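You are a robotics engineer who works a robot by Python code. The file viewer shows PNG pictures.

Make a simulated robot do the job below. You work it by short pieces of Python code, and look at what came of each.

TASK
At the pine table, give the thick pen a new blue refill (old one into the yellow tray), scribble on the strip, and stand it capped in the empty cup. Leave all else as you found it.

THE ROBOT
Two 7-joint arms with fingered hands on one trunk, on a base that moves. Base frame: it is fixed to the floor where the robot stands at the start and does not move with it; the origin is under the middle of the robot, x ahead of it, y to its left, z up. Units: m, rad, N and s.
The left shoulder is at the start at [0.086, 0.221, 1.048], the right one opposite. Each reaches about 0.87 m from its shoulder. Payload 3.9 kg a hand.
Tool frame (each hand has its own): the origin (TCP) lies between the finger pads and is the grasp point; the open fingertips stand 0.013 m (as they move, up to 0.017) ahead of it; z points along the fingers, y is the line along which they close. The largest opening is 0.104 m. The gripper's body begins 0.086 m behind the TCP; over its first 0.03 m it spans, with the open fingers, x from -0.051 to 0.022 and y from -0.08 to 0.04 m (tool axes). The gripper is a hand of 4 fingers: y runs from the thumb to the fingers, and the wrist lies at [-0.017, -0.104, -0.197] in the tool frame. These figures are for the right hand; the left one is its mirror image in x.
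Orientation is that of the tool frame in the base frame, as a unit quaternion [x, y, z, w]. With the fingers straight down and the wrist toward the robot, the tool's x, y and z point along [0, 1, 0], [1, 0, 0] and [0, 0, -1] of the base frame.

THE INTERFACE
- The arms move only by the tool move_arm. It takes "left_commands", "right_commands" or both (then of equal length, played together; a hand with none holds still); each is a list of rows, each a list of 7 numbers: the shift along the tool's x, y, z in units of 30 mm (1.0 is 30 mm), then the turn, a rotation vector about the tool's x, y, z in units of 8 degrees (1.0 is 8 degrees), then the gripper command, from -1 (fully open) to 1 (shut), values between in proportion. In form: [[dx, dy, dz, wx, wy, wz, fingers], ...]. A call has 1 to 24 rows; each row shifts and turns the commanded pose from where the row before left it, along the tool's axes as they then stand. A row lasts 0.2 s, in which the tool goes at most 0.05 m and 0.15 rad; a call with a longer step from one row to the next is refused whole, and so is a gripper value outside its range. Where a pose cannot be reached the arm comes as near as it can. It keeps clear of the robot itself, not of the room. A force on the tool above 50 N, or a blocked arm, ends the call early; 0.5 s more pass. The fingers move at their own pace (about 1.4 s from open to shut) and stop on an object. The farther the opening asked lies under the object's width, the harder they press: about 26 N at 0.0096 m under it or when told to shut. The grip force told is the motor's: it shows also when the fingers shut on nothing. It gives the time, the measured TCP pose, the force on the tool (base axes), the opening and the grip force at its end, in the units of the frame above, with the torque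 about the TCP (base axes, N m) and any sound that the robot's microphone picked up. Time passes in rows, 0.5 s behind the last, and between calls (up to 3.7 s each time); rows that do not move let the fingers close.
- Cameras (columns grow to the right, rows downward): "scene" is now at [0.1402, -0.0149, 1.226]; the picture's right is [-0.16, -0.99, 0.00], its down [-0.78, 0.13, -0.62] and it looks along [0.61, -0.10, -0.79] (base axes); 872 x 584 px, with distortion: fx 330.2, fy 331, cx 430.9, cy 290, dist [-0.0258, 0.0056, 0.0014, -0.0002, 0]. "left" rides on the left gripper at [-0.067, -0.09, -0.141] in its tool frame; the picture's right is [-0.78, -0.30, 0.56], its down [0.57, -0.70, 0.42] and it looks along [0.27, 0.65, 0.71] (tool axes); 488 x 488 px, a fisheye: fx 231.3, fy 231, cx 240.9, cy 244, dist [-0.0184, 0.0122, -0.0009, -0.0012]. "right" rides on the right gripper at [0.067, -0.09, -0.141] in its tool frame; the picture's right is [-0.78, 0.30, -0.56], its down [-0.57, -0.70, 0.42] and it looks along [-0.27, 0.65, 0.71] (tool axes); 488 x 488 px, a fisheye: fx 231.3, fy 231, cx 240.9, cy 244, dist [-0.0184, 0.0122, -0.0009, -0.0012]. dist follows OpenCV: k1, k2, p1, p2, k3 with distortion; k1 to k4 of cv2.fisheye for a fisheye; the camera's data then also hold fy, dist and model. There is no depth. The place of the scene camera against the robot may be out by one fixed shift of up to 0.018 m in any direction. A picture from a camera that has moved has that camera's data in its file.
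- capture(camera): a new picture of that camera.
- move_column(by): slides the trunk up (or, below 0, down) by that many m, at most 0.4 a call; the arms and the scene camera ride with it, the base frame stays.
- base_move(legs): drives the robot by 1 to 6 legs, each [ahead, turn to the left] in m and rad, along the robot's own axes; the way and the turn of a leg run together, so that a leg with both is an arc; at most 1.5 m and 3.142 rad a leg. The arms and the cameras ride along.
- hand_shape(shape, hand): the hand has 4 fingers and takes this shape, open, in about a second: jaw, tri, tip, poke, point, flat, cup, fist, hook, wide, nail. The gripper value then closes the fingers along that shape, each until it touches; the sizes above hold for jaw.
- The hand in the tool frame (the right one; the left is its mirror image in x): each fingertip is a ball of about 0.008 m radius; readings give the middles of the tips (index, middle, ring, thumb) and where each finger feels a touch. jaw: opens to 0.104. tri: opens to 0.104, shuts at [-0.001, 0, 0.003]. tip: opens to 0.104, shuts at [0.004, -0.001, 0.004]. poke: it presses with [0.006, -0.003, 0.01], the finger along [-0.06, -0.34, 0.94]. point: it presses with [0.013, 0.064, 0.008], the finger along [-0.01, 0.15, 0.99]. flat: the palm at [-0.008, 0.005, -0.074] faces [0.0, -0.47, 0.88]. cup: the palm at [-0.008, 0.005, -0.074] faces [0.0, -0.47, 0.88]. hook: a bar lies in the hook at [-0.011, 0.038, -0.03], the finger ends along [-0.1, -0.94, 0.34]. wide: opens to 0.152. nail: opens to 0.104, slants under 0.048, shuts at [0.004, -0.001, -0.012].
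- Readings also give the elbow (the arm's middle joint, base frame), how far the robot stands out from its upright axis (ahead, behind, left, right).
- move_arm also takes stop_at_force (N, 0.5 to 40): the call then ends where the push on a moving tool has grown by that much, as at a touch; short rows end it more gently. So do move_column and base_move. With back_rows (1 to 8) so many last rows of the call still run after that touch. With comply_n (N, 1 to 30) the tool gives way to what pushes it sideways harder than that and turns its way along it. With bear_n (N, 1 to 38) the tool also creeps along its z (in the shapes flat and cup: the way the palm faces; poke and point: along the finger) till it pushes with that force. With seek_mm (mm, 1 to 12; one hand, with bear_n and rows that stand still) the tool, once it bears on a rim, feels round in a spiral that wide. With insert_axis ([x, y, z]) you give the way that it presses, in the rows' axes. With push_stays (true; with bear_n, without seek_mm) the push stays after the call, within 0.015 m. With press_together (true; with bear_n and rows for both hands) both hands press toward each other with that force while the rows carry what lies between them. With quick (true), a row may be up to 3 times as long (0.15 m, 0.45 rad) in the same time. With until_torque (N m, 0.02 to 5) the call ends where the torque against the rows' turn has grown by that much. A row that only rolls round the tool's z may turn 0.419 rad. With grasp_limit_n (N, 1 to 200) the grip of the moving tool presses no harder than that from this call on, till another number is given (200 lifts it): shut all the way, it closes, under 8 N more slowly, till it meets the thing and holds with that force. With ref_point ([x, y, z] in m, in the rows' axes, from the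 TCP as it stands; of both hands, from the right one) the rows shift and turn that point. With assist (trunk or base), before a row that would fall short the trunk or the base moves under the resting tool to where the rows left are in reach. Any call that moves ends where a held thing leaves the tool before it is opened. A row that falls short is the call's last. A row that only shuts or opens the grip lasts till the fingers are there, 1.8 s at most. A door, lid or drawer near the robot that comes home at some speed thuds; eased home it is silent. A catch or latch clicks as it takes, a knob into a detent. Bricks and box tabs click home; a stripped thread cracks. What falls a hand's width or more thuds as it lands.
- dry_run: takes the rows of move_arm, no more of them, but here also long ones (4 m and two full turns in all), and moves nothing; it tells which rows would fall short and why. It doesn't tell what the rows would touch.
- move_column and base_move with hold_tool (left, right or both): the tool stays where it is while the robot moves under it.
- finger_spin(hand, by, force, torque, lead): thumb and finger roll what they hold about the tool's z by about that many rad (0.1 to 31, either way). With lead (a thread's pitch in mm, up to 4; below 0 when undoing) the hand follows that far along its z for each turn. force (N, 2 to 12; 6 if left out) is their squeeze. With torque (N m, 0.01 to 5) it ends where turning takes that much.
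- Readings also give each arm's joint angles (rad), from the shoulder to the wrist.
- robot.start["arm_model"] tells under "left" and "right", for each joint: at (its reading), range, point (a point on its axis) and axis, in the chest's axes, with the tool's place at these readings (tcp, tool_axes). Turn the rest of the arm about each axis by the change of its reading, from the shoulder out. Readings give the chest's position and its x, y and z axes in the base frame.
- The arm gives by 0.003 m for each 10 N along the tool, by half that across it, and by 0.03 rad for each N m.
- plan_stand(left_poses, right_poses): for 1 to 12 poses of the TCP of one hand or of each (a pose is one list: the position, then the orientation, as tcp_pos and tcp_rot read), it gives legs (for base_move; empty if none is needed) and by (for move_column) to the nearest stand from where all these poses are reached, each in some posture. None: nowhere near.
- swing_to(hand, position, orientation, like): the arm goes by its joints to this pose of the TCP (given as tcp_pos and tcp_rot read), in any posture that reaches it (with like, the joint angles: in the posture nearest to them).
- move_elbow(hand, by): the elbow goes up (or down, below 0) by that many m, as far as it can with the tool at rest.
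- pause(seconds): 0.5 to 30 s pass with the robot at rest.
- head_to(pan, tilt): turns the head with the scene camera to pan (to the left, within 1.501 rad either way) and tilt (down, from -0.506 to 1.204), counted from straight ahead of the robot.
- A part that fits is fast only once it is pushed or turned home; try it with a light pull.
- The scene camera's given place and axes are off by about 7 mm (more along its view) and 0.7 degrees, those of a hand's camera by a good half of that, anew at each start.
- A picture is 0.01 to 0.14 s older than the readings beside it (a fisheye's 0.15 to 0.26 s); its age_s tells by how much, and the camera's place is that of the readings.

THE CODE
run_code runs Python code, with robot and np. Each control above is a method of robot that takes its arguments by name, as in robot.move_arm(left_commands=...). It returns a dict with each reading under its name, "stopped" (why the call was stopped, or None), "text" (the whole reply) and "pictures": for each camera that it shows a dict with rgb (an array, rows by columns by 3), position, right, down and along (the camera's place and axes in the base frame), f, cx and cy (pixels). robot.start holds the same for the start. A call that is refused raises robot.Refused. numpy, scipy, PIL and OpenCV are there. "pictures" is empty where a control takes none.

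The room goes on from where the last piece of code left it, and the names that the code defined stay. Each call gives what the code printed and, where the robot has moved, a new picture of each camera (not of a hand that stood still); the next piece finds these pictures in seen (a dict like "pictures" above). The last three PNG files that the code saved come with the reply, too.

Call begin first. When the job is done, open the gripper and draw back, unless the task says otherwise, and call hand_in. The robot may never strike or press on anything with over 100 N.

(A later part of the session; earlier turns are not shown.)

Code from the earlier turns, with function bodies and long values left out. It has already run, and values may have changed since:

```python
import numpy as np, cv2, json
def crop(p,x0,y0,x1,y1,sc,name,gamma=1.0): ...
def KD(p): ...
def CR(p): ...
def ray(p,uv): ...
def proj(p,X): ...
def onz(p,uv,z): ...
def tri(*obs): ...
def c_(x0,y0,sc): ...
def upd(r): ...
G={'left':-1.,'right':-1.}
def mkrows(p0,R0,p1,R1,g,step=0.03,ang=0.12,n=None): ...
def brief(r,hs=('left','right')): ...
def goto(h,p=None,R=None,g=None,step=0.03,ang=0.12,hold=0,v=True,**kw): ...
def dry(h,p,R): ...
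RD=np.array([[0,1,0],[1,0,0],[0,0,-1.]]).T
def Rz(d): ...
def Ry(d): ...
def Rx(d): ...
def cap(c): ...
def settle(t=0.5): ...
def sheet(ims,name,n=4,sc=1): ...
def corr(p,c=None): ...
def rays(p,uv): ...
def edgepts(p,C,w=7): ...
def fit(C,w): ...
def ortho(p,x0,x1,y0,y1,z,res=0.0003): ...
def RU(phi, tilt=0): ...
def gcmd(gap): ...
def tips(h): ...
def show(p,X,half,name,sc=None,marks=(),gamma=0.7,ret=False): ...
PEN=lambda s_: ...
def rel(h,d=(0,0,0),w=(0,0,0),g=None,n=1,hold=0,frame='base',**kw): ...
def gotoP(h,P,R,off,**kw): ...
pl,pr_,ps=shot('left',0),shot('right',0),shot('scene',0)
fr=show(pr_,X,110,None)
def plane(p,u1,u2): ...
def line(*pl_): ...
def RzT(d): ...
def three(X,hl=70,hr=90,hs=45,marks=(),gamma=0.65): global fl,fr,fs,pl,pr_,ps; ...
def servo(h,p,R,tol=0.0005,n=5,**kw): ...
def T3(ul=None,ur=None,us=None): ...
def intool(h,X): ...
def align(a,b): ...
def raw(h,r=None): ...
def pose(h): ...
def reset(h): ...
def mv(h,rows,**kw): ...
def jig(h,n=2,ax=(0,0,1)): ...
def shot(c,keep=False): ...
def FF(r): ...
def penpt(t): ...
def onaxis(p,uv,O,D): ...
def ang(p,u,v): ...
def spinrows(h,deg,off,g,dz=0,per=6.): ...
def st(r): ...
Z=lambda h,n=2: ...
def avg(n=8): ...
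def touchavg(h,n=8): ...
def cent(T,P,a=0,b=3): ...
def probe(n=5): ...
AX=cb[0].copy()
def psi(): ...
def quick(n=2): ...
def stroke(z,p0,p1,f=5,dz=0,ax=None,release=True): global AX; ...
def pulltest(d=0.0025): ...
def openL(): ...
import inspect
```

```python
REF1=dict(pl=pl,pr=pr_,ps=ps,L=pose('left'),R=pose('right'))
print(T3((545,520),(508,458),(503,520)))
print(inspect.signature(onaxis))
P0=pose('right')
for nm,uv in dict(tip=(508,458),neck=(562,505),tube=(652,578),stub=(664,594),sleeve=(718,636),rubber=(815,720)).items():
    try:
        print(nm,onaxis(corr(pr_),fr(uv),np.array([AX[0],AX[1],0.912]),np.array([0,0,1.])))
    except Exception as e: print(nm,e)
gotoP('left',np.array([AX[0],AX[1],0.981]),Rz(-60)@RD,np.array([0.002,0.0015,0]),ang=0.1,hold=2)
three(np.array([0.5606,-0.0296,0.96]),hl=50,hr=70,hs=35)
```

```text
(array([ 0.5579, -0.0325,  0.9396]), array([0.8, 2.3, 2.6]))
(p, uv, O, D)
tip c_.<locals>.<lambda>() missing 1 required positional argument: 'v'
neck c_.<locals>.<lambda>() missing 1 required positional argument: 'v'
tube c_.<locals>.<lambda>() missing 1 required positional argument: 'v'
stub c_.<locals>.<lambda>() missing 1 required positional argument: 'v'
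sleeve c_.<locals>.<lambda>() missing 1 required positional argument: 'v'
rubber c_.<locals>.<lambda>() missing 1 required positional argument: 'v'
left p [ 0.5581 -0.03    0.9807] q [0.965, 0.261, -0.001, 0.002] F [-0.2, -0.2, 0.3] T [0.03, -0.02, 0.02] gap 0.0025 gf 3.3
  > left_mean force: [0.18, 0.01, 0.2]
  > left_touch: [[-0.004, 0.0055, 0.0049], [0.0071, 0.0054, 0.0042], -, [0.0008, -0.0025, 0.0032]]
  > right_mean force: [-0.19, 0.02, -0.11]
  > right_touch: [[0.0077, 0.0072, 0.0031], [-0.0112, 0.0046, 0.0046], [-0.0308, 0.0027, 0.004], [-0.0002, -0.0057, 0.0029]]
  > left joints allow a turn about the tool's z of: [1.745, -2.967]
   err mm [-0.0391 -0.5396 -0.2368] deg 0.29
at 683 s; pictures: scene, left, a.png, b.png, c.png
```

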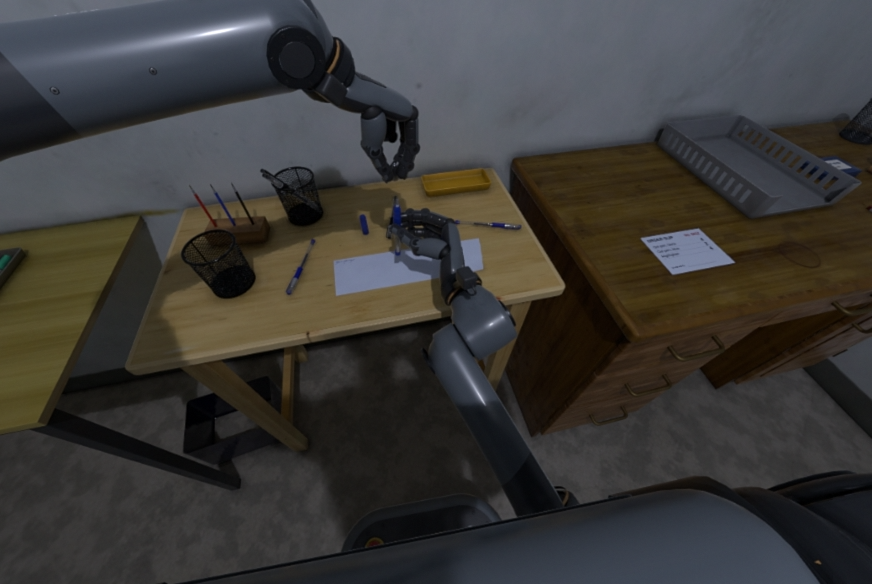

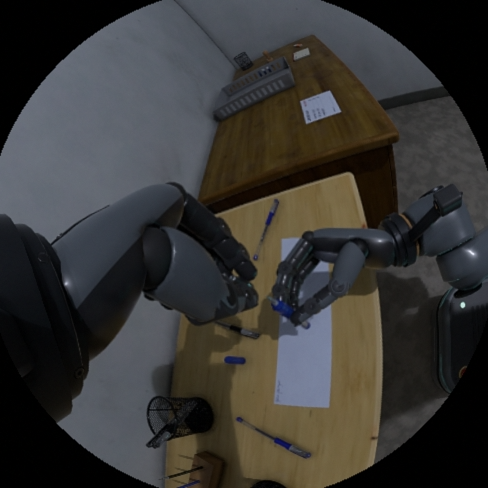

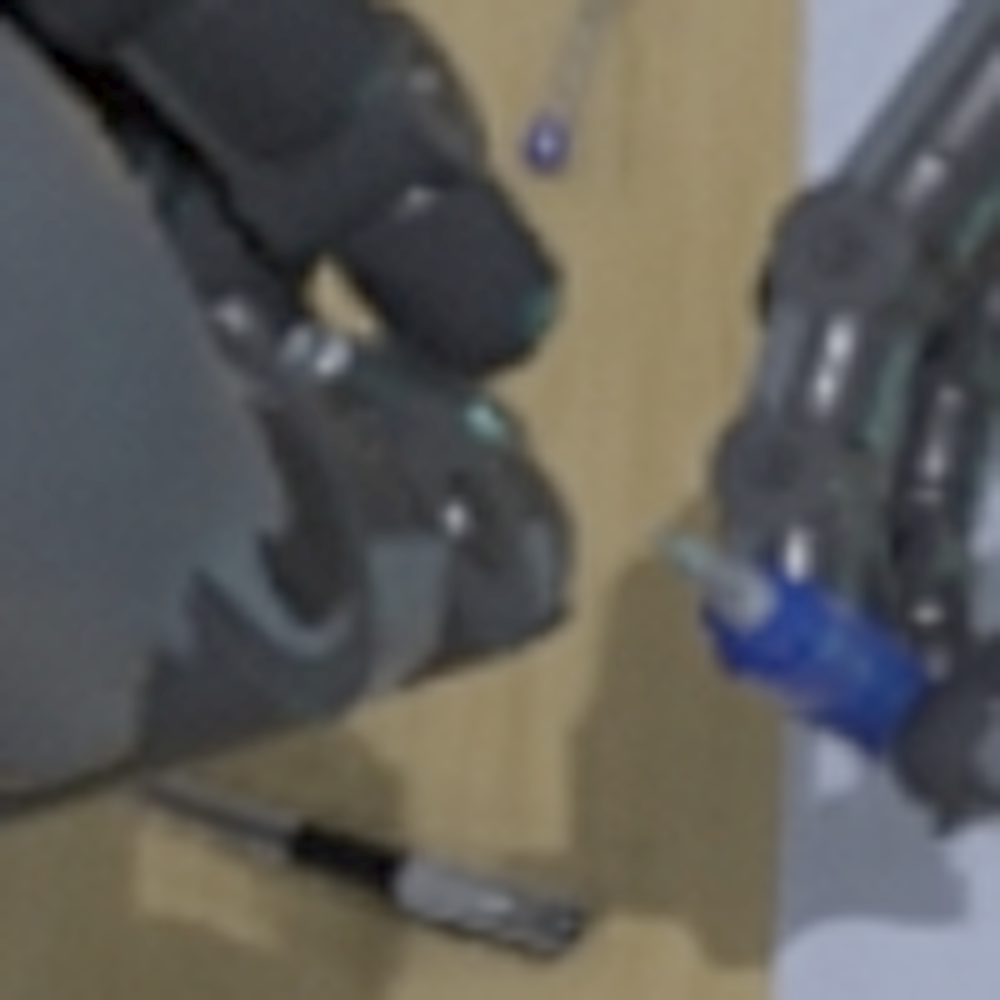

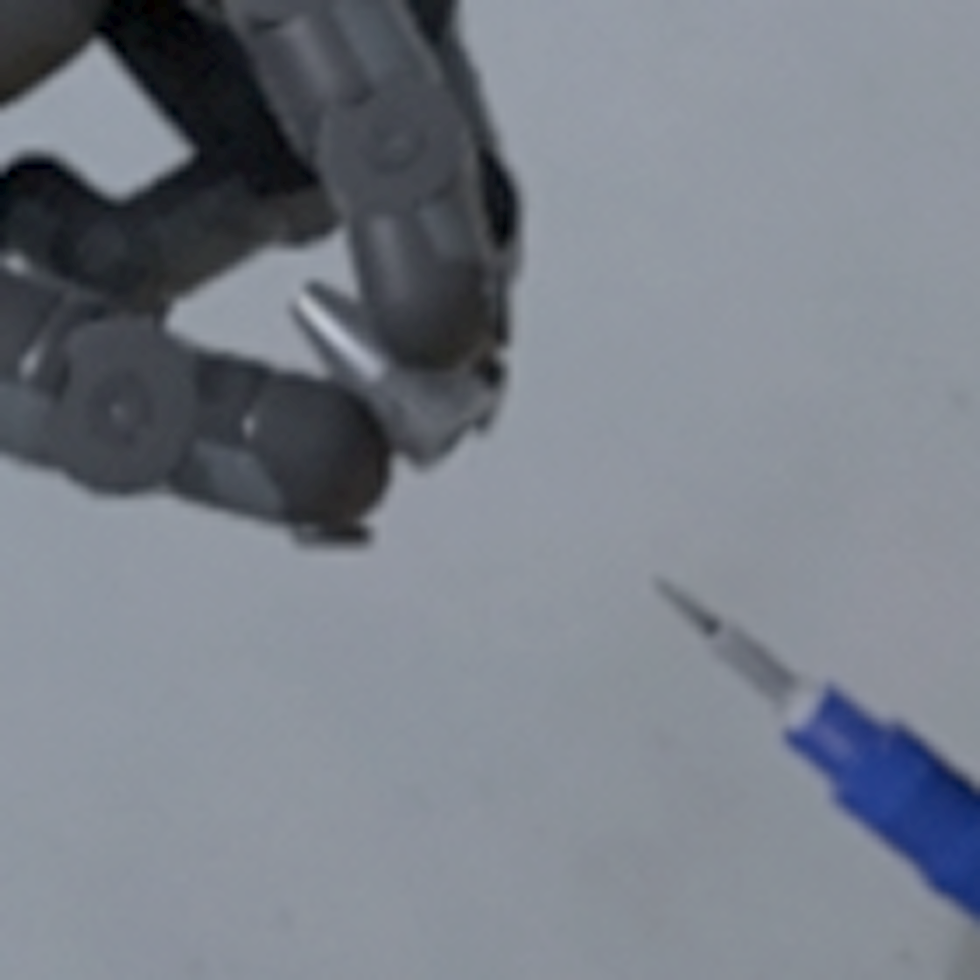

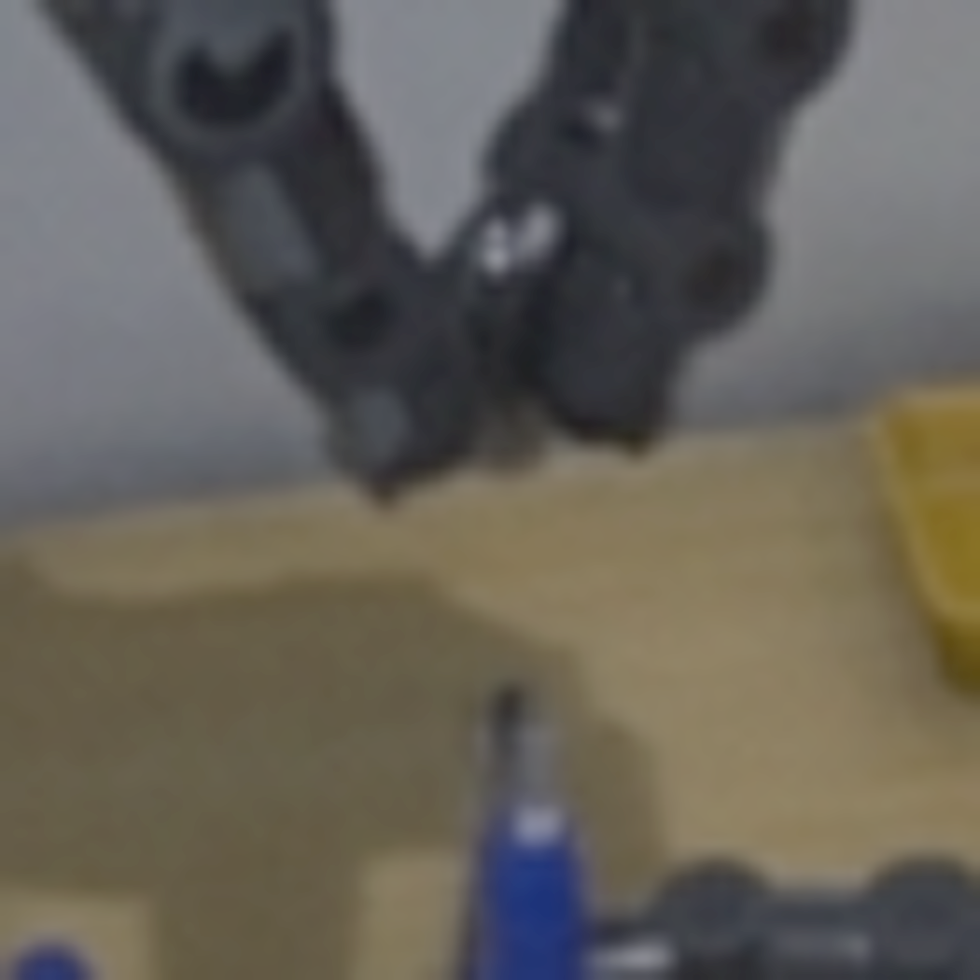

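```python
REF2=dict(pl=pl,pr=pr_,ps=ps,L=pose('left'),R=pose('right'))
cp=corr(pr_)
for nm,uv in dict(tip=(655,578),neck=(715,630),tube=(797,696),stub=(810,712),sleeve=(866,762),conetop=(308,292),conebase=(458,435)).items():
    print(nm,onaxis(cp,fr(*uv),np.array([AX[0],AX[1],0.912]),np.array([0,0,1.])))
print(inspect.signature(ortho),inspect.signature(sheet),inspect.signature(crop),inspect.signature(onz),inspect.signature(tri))
o=ortho(corr(ps),0.42,0.92,-0.38,0.46,0.745,0.0007)
print(type(o))
from PIL import Image
(Image.fromarray(o) if isinstance(o,np.ndarray) else o).save('o.png')
```

```text
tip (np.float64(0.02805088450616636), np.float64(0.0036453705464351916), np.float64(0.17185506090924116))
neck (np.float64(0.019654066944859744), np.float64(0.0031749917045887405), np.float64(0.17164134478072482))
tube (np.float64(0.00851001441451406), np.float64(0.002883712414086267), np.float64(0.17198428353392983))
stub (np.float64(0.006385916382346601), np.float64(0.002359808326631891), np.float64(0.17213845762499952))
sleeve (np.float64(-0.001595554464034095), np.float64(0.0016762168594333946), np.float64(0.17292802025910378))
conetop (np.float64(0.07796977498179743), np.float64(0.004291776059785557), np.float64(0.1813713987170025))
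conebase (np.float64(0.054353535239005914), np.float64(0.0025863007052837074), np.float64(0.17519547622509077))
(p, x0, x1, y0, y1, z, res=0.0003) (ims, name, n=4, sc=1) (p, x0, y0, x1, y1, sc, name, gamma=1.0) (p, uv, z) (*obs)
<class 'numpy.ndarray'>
at 683 s; pictures: o.png
```

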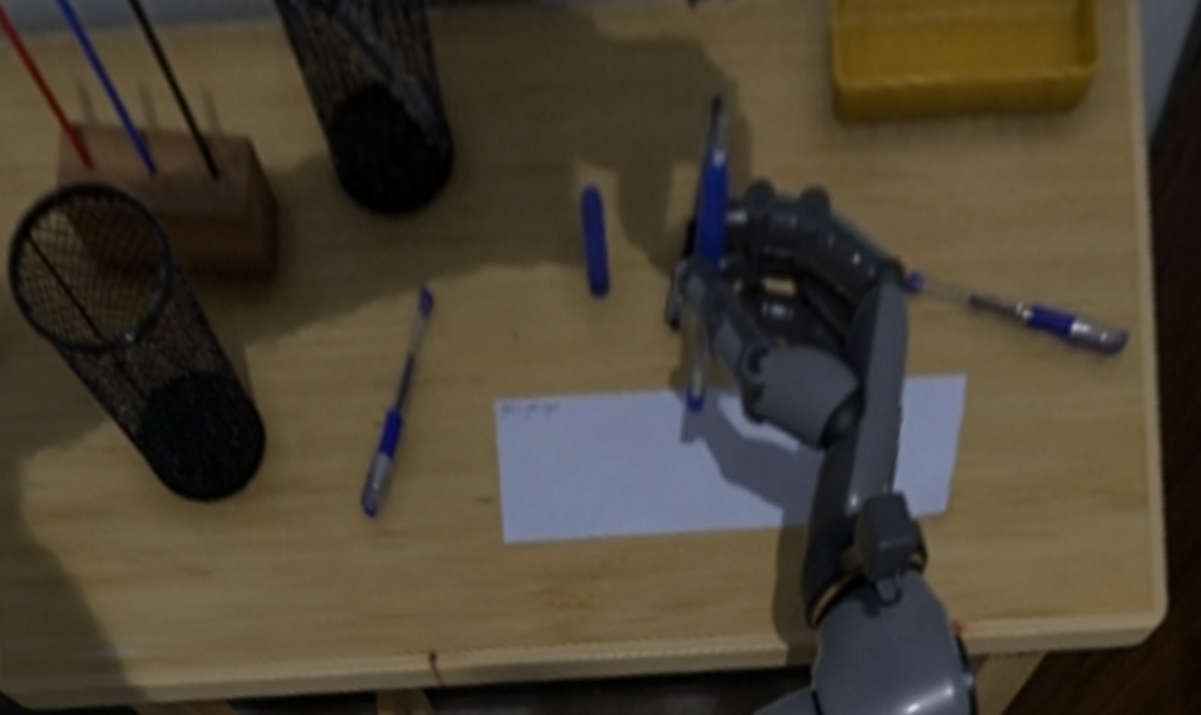

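```python
RL60=Rz(-60)@RD
goto('left',np.array([0.60,0.13,0.97]),RL60,step=0.02,v=False)
goto('left',np.array([0.60,0.13,0.78]),RL60,step=0.02,hold=2)
three(np.array([0.60,0.13,0.765]),hl=70,hr=50,hs=35)
```

```text
left p [0.6001 0.1318 0.7814] q [0.966, 0.258, 0.003, -0.002] F [-0.7, 0.0, -0.3] T [0.0, -0.01, -0.01] gap 0.0025 gf 3.7
  > left_mean force: [0.22, -0.11, -0.35]
  > left_touch: [[-0.004, 0.0057, 0.0037], [0.0064, 0.0062, 0.0041], -, [0.0007, -0.003, 0.0043]]
  > right_mean force: [-0.17, -0.09, -0.35]
  > right_touch: [[0.0077, 0.0073, 0.0032], [-0.011, 0.0057, 0.0041], [-0.0295, 0.0027, 0.0043], [-0.0005, -0.0057, 0.0029]]
  > left joints allow a turn about the tool's z of: [2.793, -2.967]
   err mm [0.0672 1.2104 0.9414] deg 0.28
at 688 s; pictures: scene, left, a.png, b.png, c.png
```

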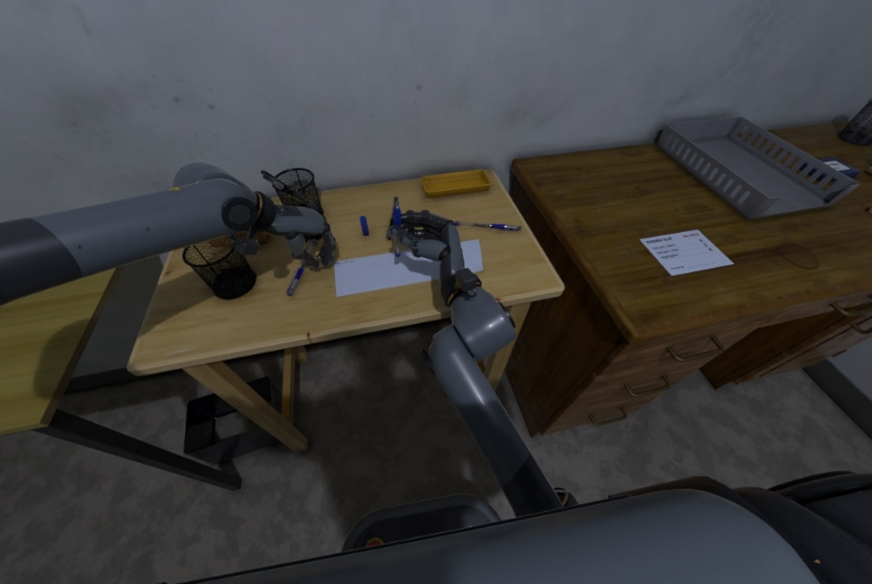

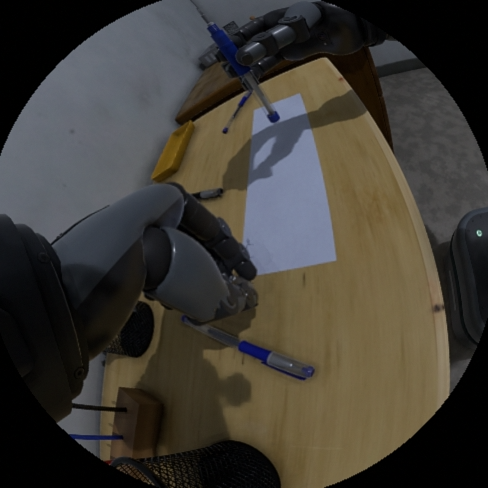

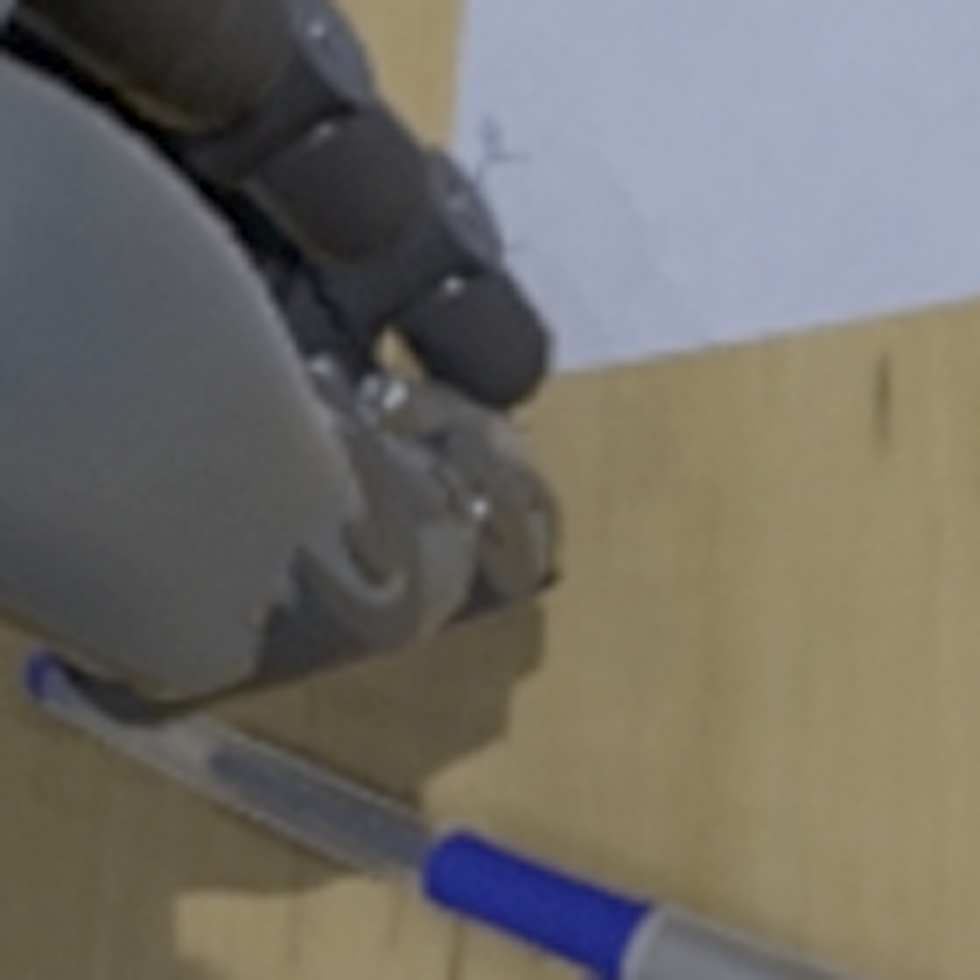

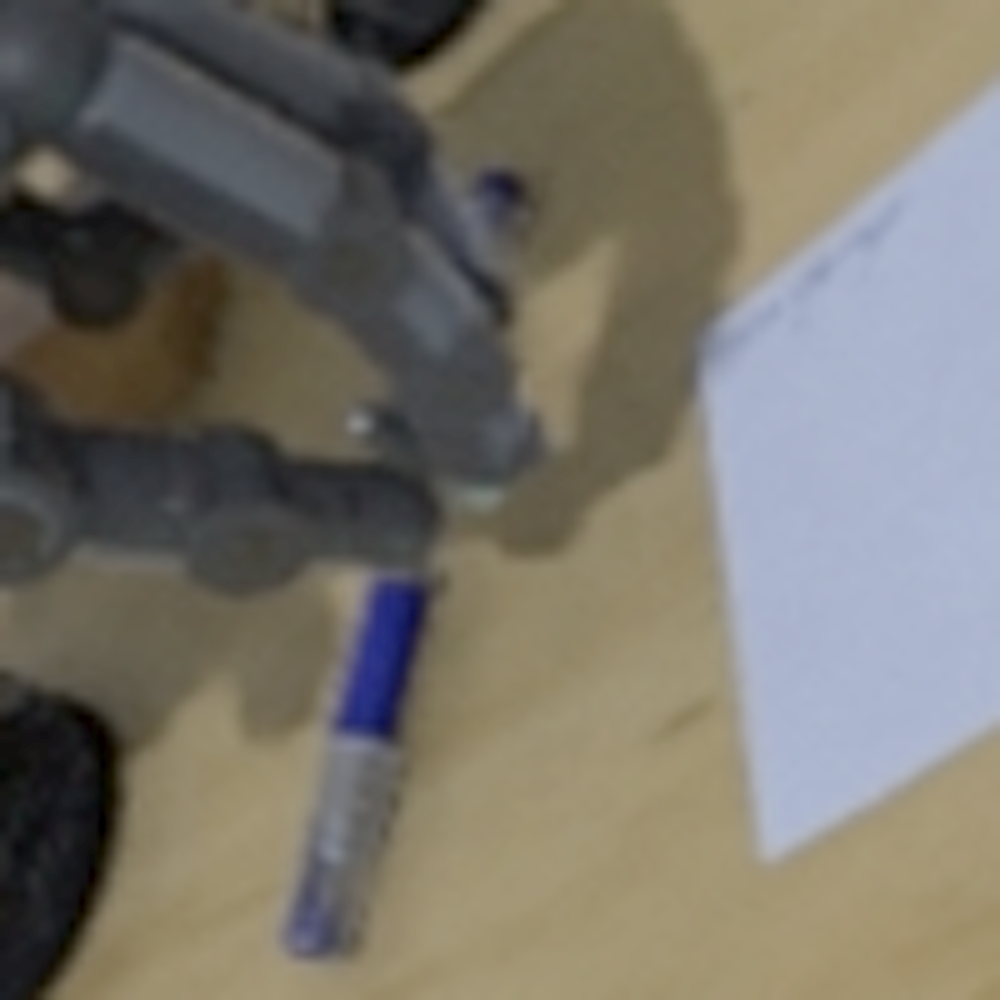

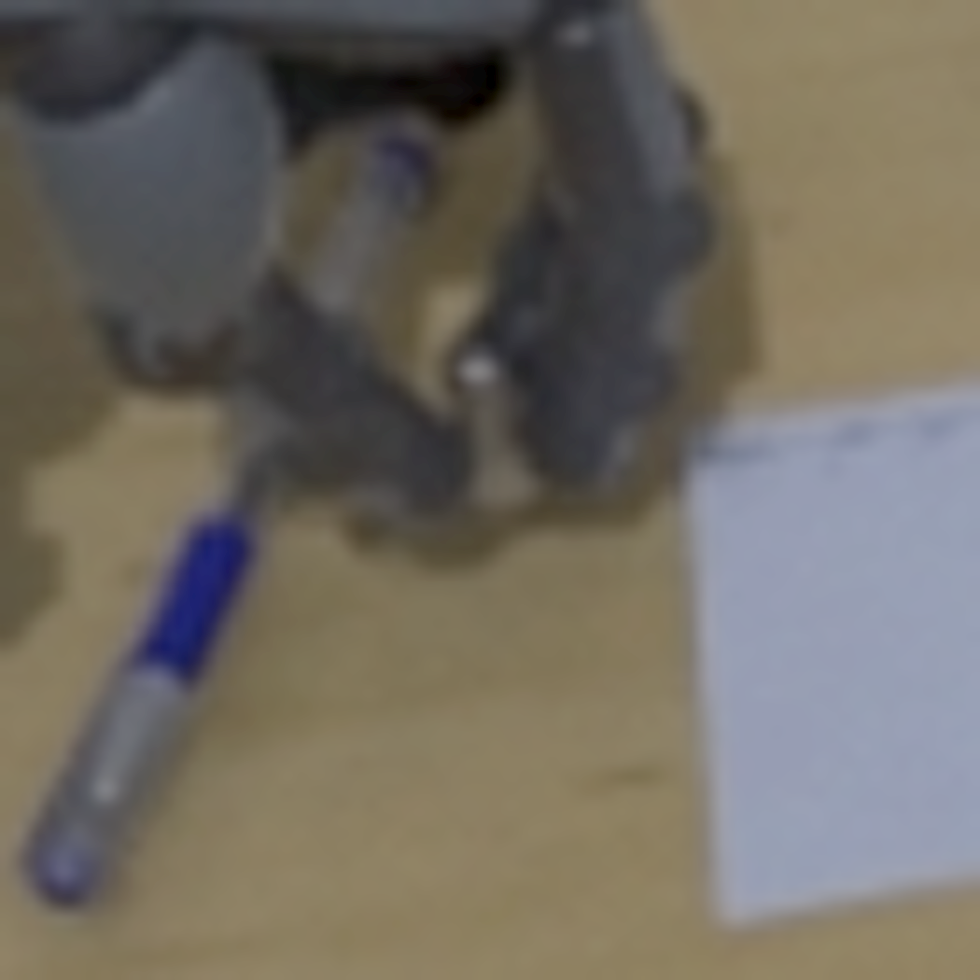

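```python
goto('left',np.array([0.594,0.136,0.764]),RL60,step=0.005,hold=2,v=False)
print(quick(3),pose('left')[0])
for k in range(20):
    r=rel('left',d=(0,0,-0.0007),n=1,hold=0)
    F,t,nt=quick(3)
    print(k,pose('left')[0].round(4),F.round(2),nt)
    if F[2]>0.7: break
three(np.array([0.594,0.136,0.755]),hl=50,hr=35,hs=25)
```

```text
(array([-0.0183,  0.1517,  0.1383]), np.float64(-0.006666666666666667), 3) [0.5936 0.1355 0.7637]
0 [0.5932 0.1357 0.7632] [ 0.15 -0.14  0.16] 3
1 [0.593  0.1358 0.7629] [-0.06  0.09  0.05] 3
2 [0.5929 0.1358 0.7621] [-0.   -0.03  0.01] 3
3 [0.593  0.1361 0.7612] [ 0.05 -0.09  0.1 ] 3
4 [0.5931 0.1362 0.7606] [-0.06 -0.01  0.15] 3
5 [0.5931 0.136  0.7599] [ 0.   -0.06  0.13] 3
6 [0.5934 0.1362 0.7592] [0.01 0.06 0.04] 3
7 [0.5932 0.1363 0.7586] [-0.02  0.08  0.13] 3
8 [0.5931 0.1364 0.7581] [ 0.09  0.08 -0.08] 3
9 [0.5932 0.1363 0.7576] [-0.    0.19  0.59] 3
10 [0.5933 0.1362 0.7571] [0.29 0.02 1.14] 3
at 713 s; pictures: scene, left, a.png, b.png, c.png
```

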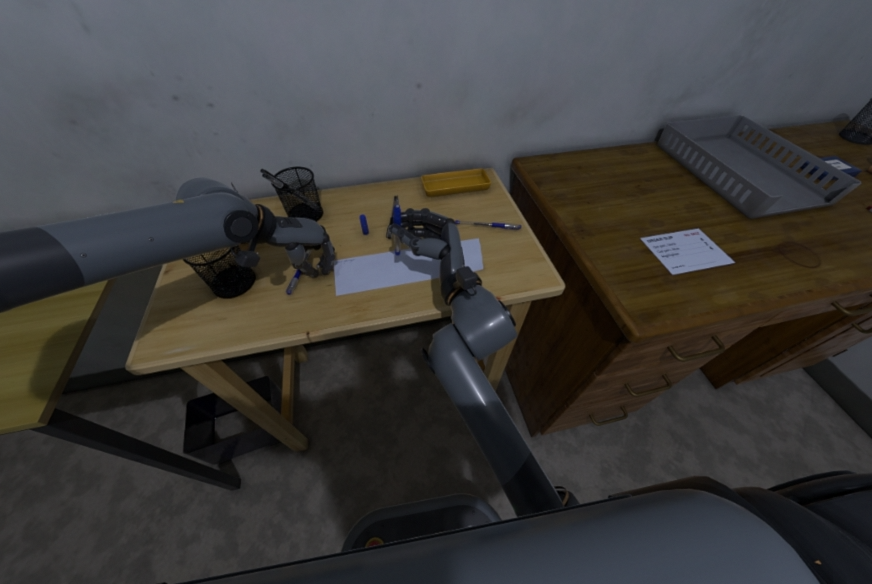

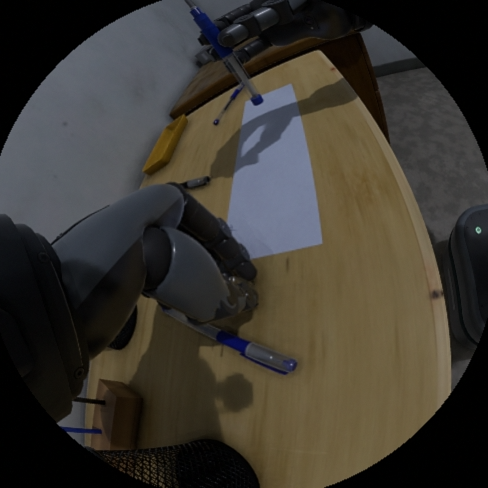

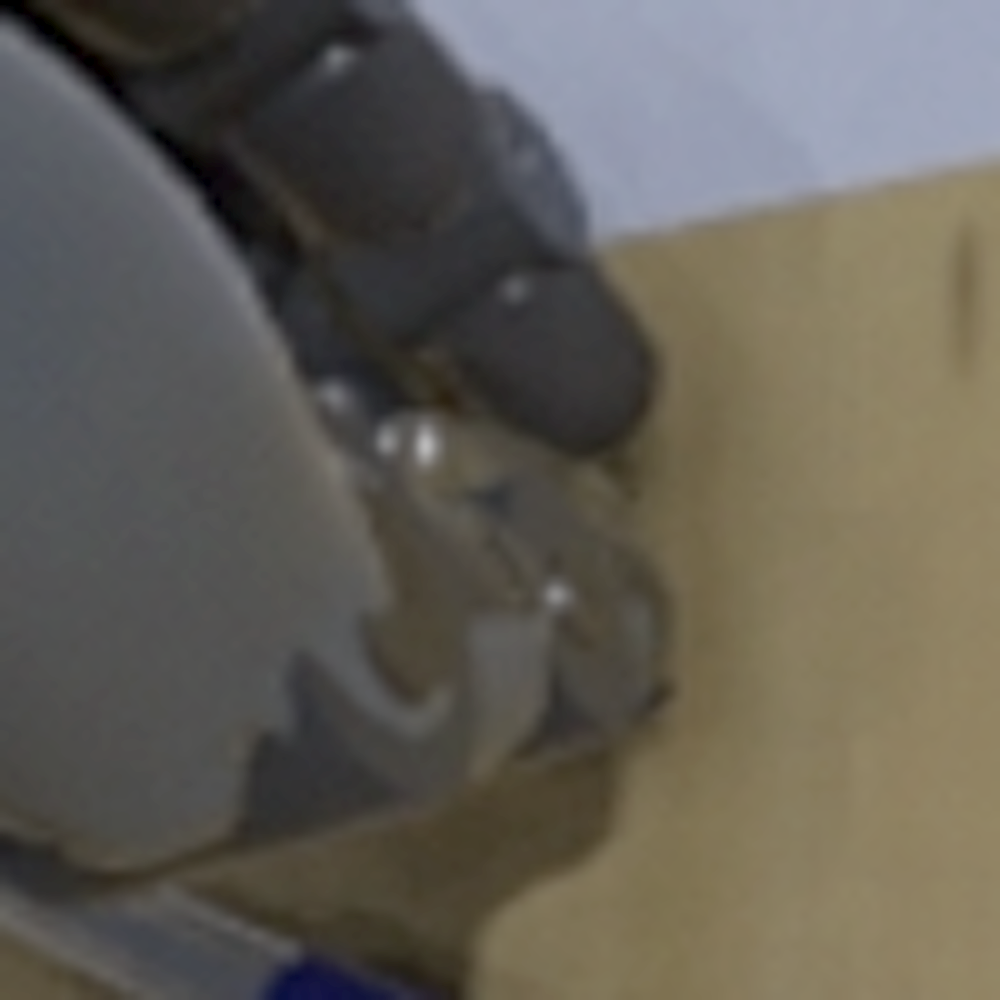

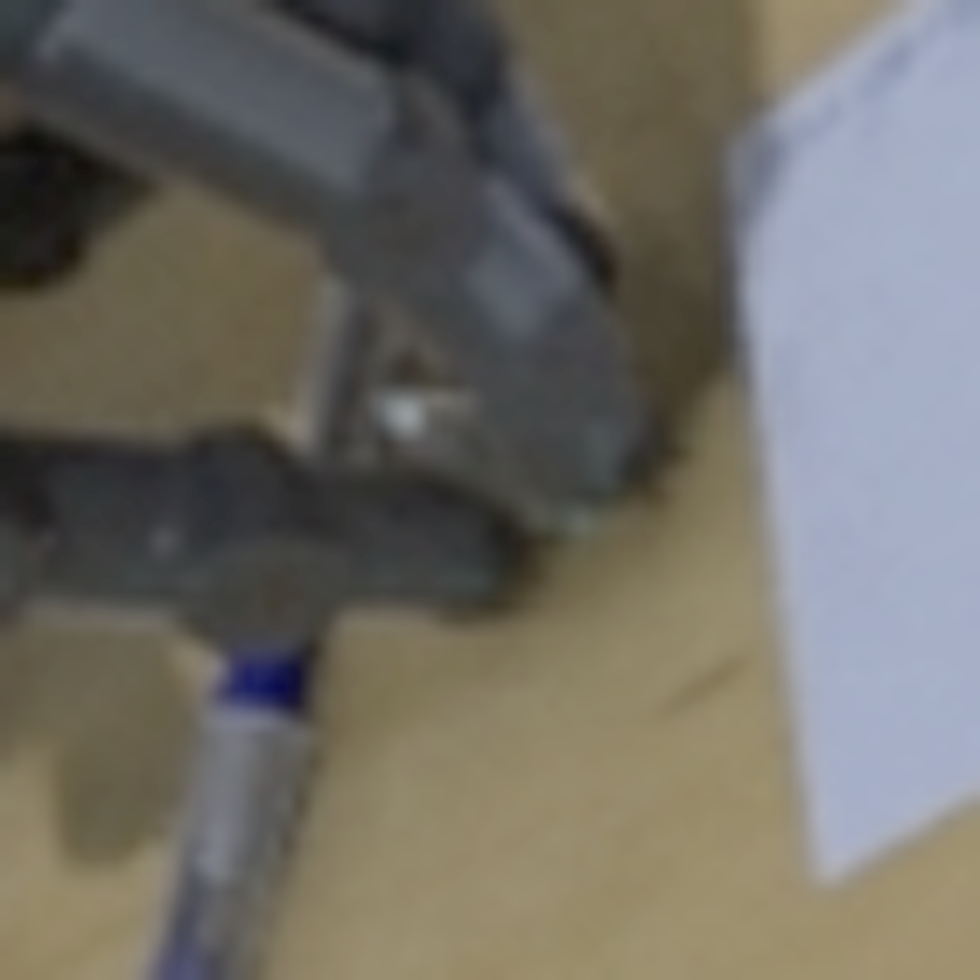

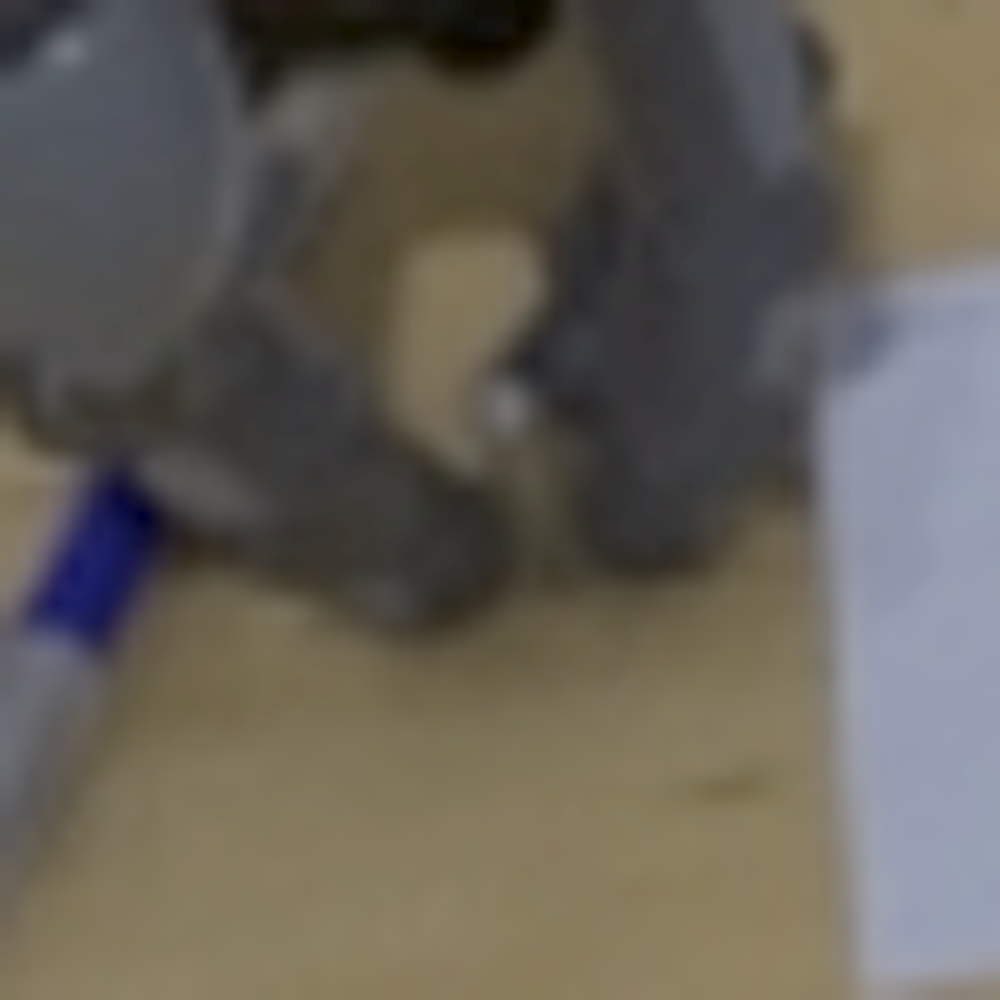

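```python
rel('left',d=(0,0,0.0005),n=1,hold=1)
CONESET=pose('left'); REF3=dict(pl=shot('left'),L=CONESET)
print(CONESET[0],quick(3))
rows=[[0,0,0,0,0,0,gcmd(x)] for x in (0.004,0.004,0.008,0.008,0.012,0.012,0.016,0.016,0.02,0.02,0.02)]
r=mv('left',rows); G['left']=gcmd(0.02); brief(r,('left',))
print(quick(3),tips('left'))
three(np.array([0.594,0.136,0.755]),hl=50,hr=35,hs=25)
```

```text
[0.5934 0.1361 0.7577] (array([0.095 , 0.015 , 1.4017]), np.float64(0.008333333333333333), 3)
left p [0.5939 0.1353 0.7583] q [0.966, 0.258, -0.005, 0.0] F [0.2, -0.4, 3.5] T [0.05, 0.06, 0.01] gap 0.0216 gf 0.0
  > left_mean force: [0.43, -0.54, 2.74]
  > left_touch: [-, -, -, [-0.0046, -0.0242, 0.0129]]
  > right_mean force: [0.08, 0.05, -0.05]
  > right_touch: [[0.0076, 0.0066, 0.0032], [-0.012, 0.005, 0.0038], [-0.0301, 0.0036, 0.0038], [-0.0008, -0.0062, 0.0028]]
  > left joints allow a turn about the tool's z of: [2.793, -2.967]
(array([-0.0367,  0.18  ,  1.4133]), np.float64(-0.006666666666666667), 1) [[0.5949 0.1168 0.755 ]
 [0.6113 0.1268 0.7531]
 [0.6162 0.1574 0.8109]
 [0.5833 0.1532 0.7546]]
at 719 s; pictures: scene, left, a.png, b.png, c.png
```

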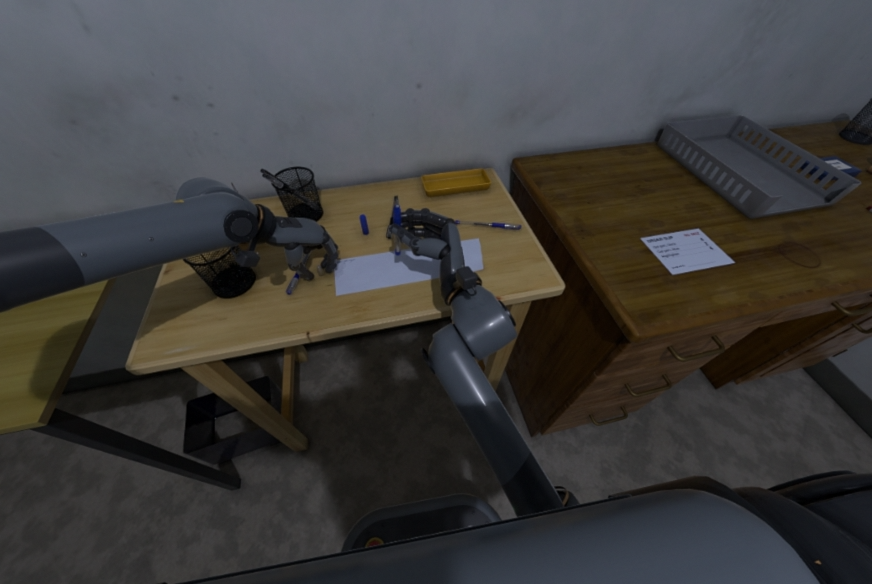

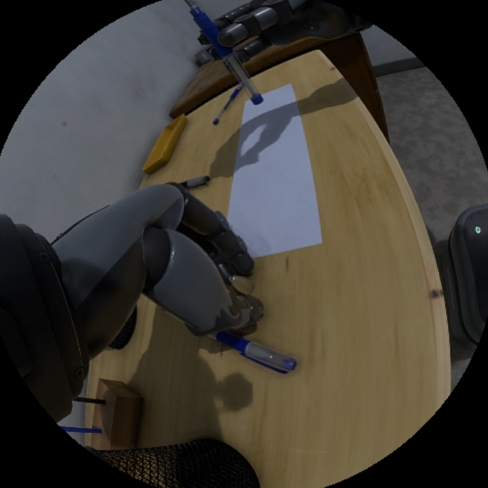

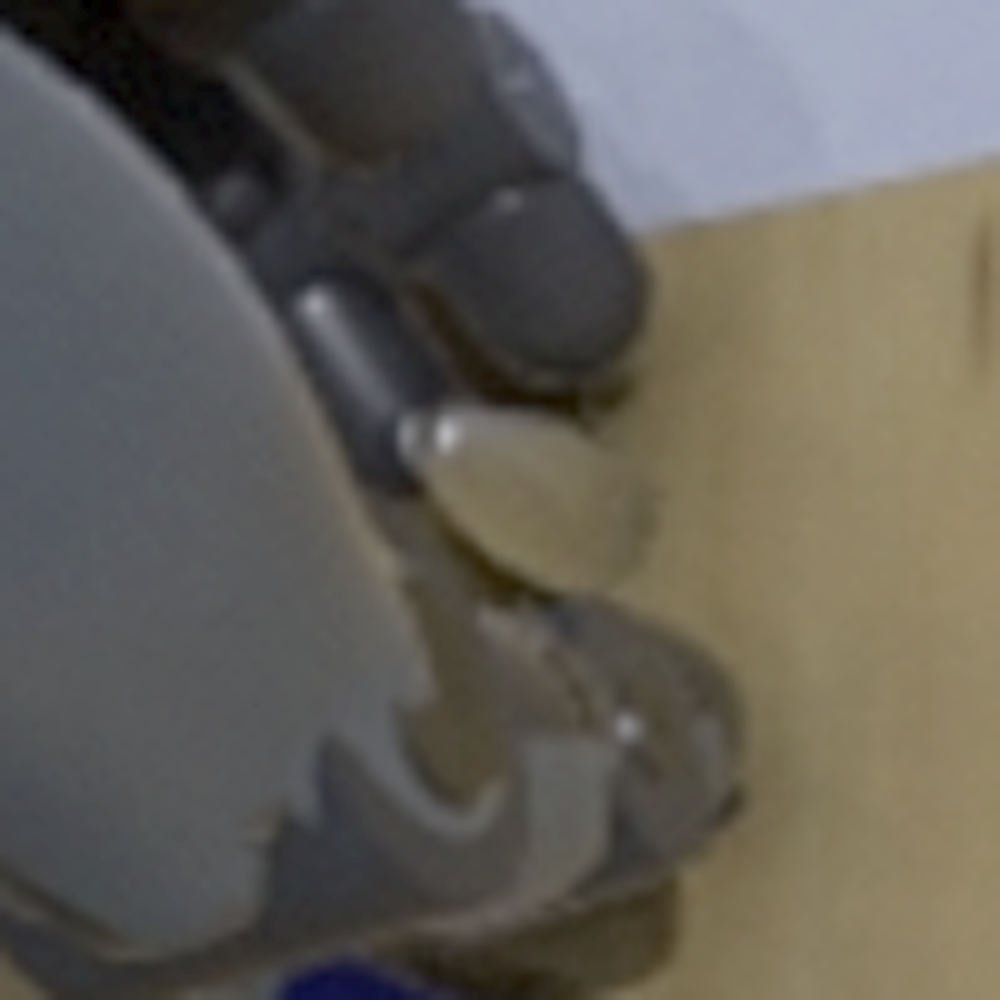

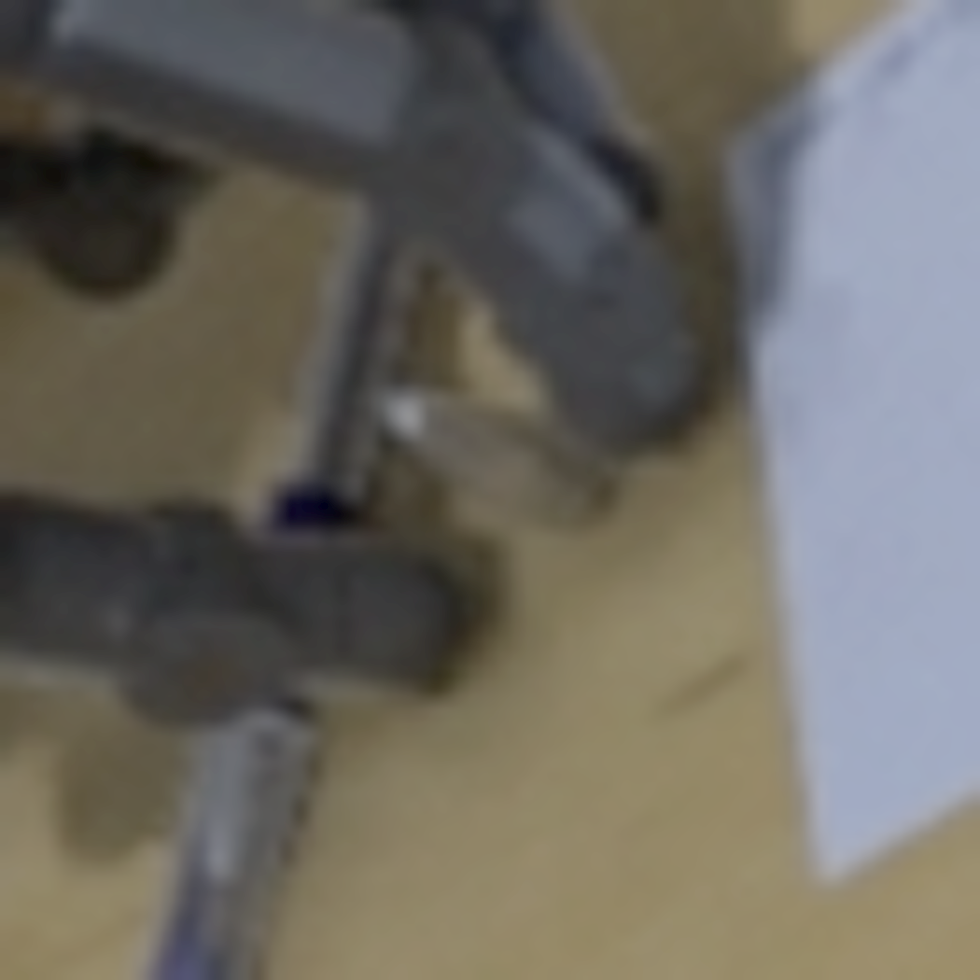

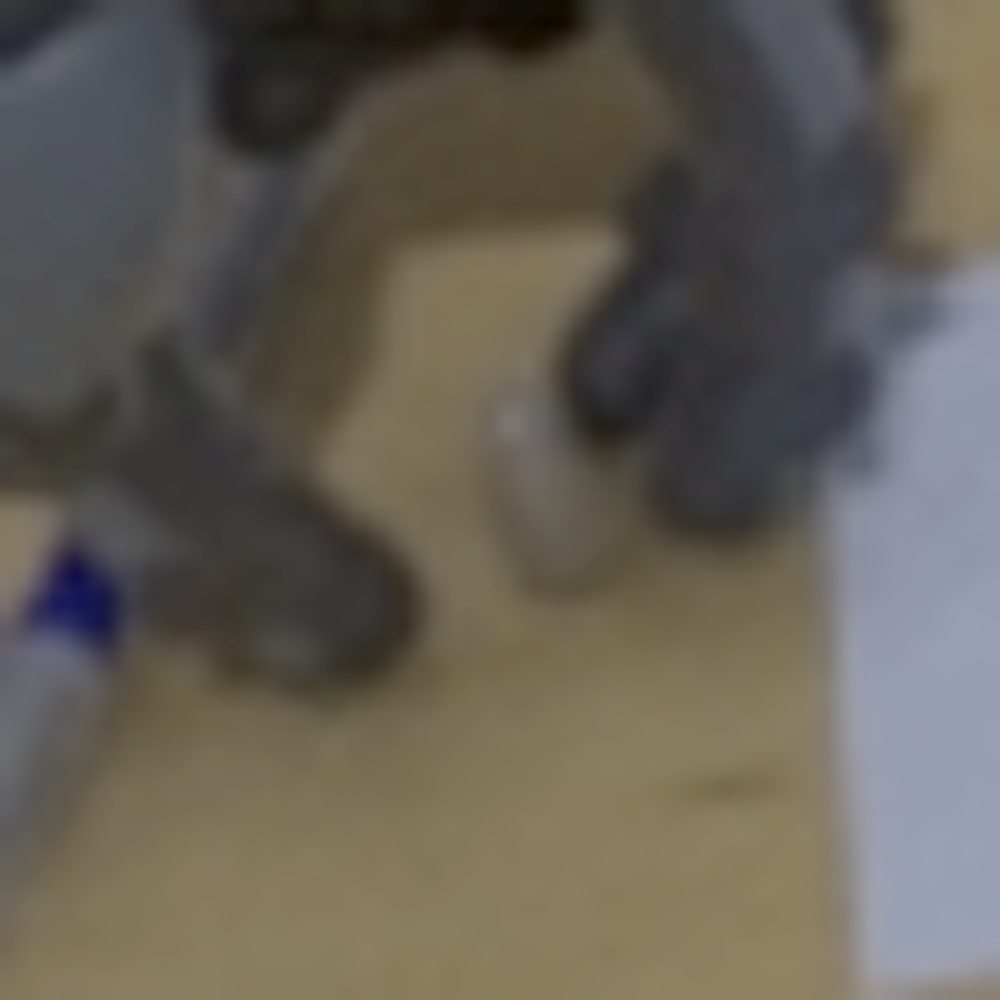

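```python
REF4=dict(pl=pl,pr=pr_,ps=ps,L=pose('left'))
rel('left',d=(0,0,0.004),n=2,hold=1)
rel('left',d=(0,0,0.026),n=5,hold=2)
REF5=dict(pl=shot('left'),L=pose('left'))
rel('left',d=(0,0,0.19),n=8,hold=2)
print(pose('left')[0])
three(np.array([0.594,0.136,0.755]),hl=35,hr=35,hs=25)
```

```text
[0.5926 0.1364 0.9758]
at 724 s; pictures: scene, left, a.png, b.png, c.png
```

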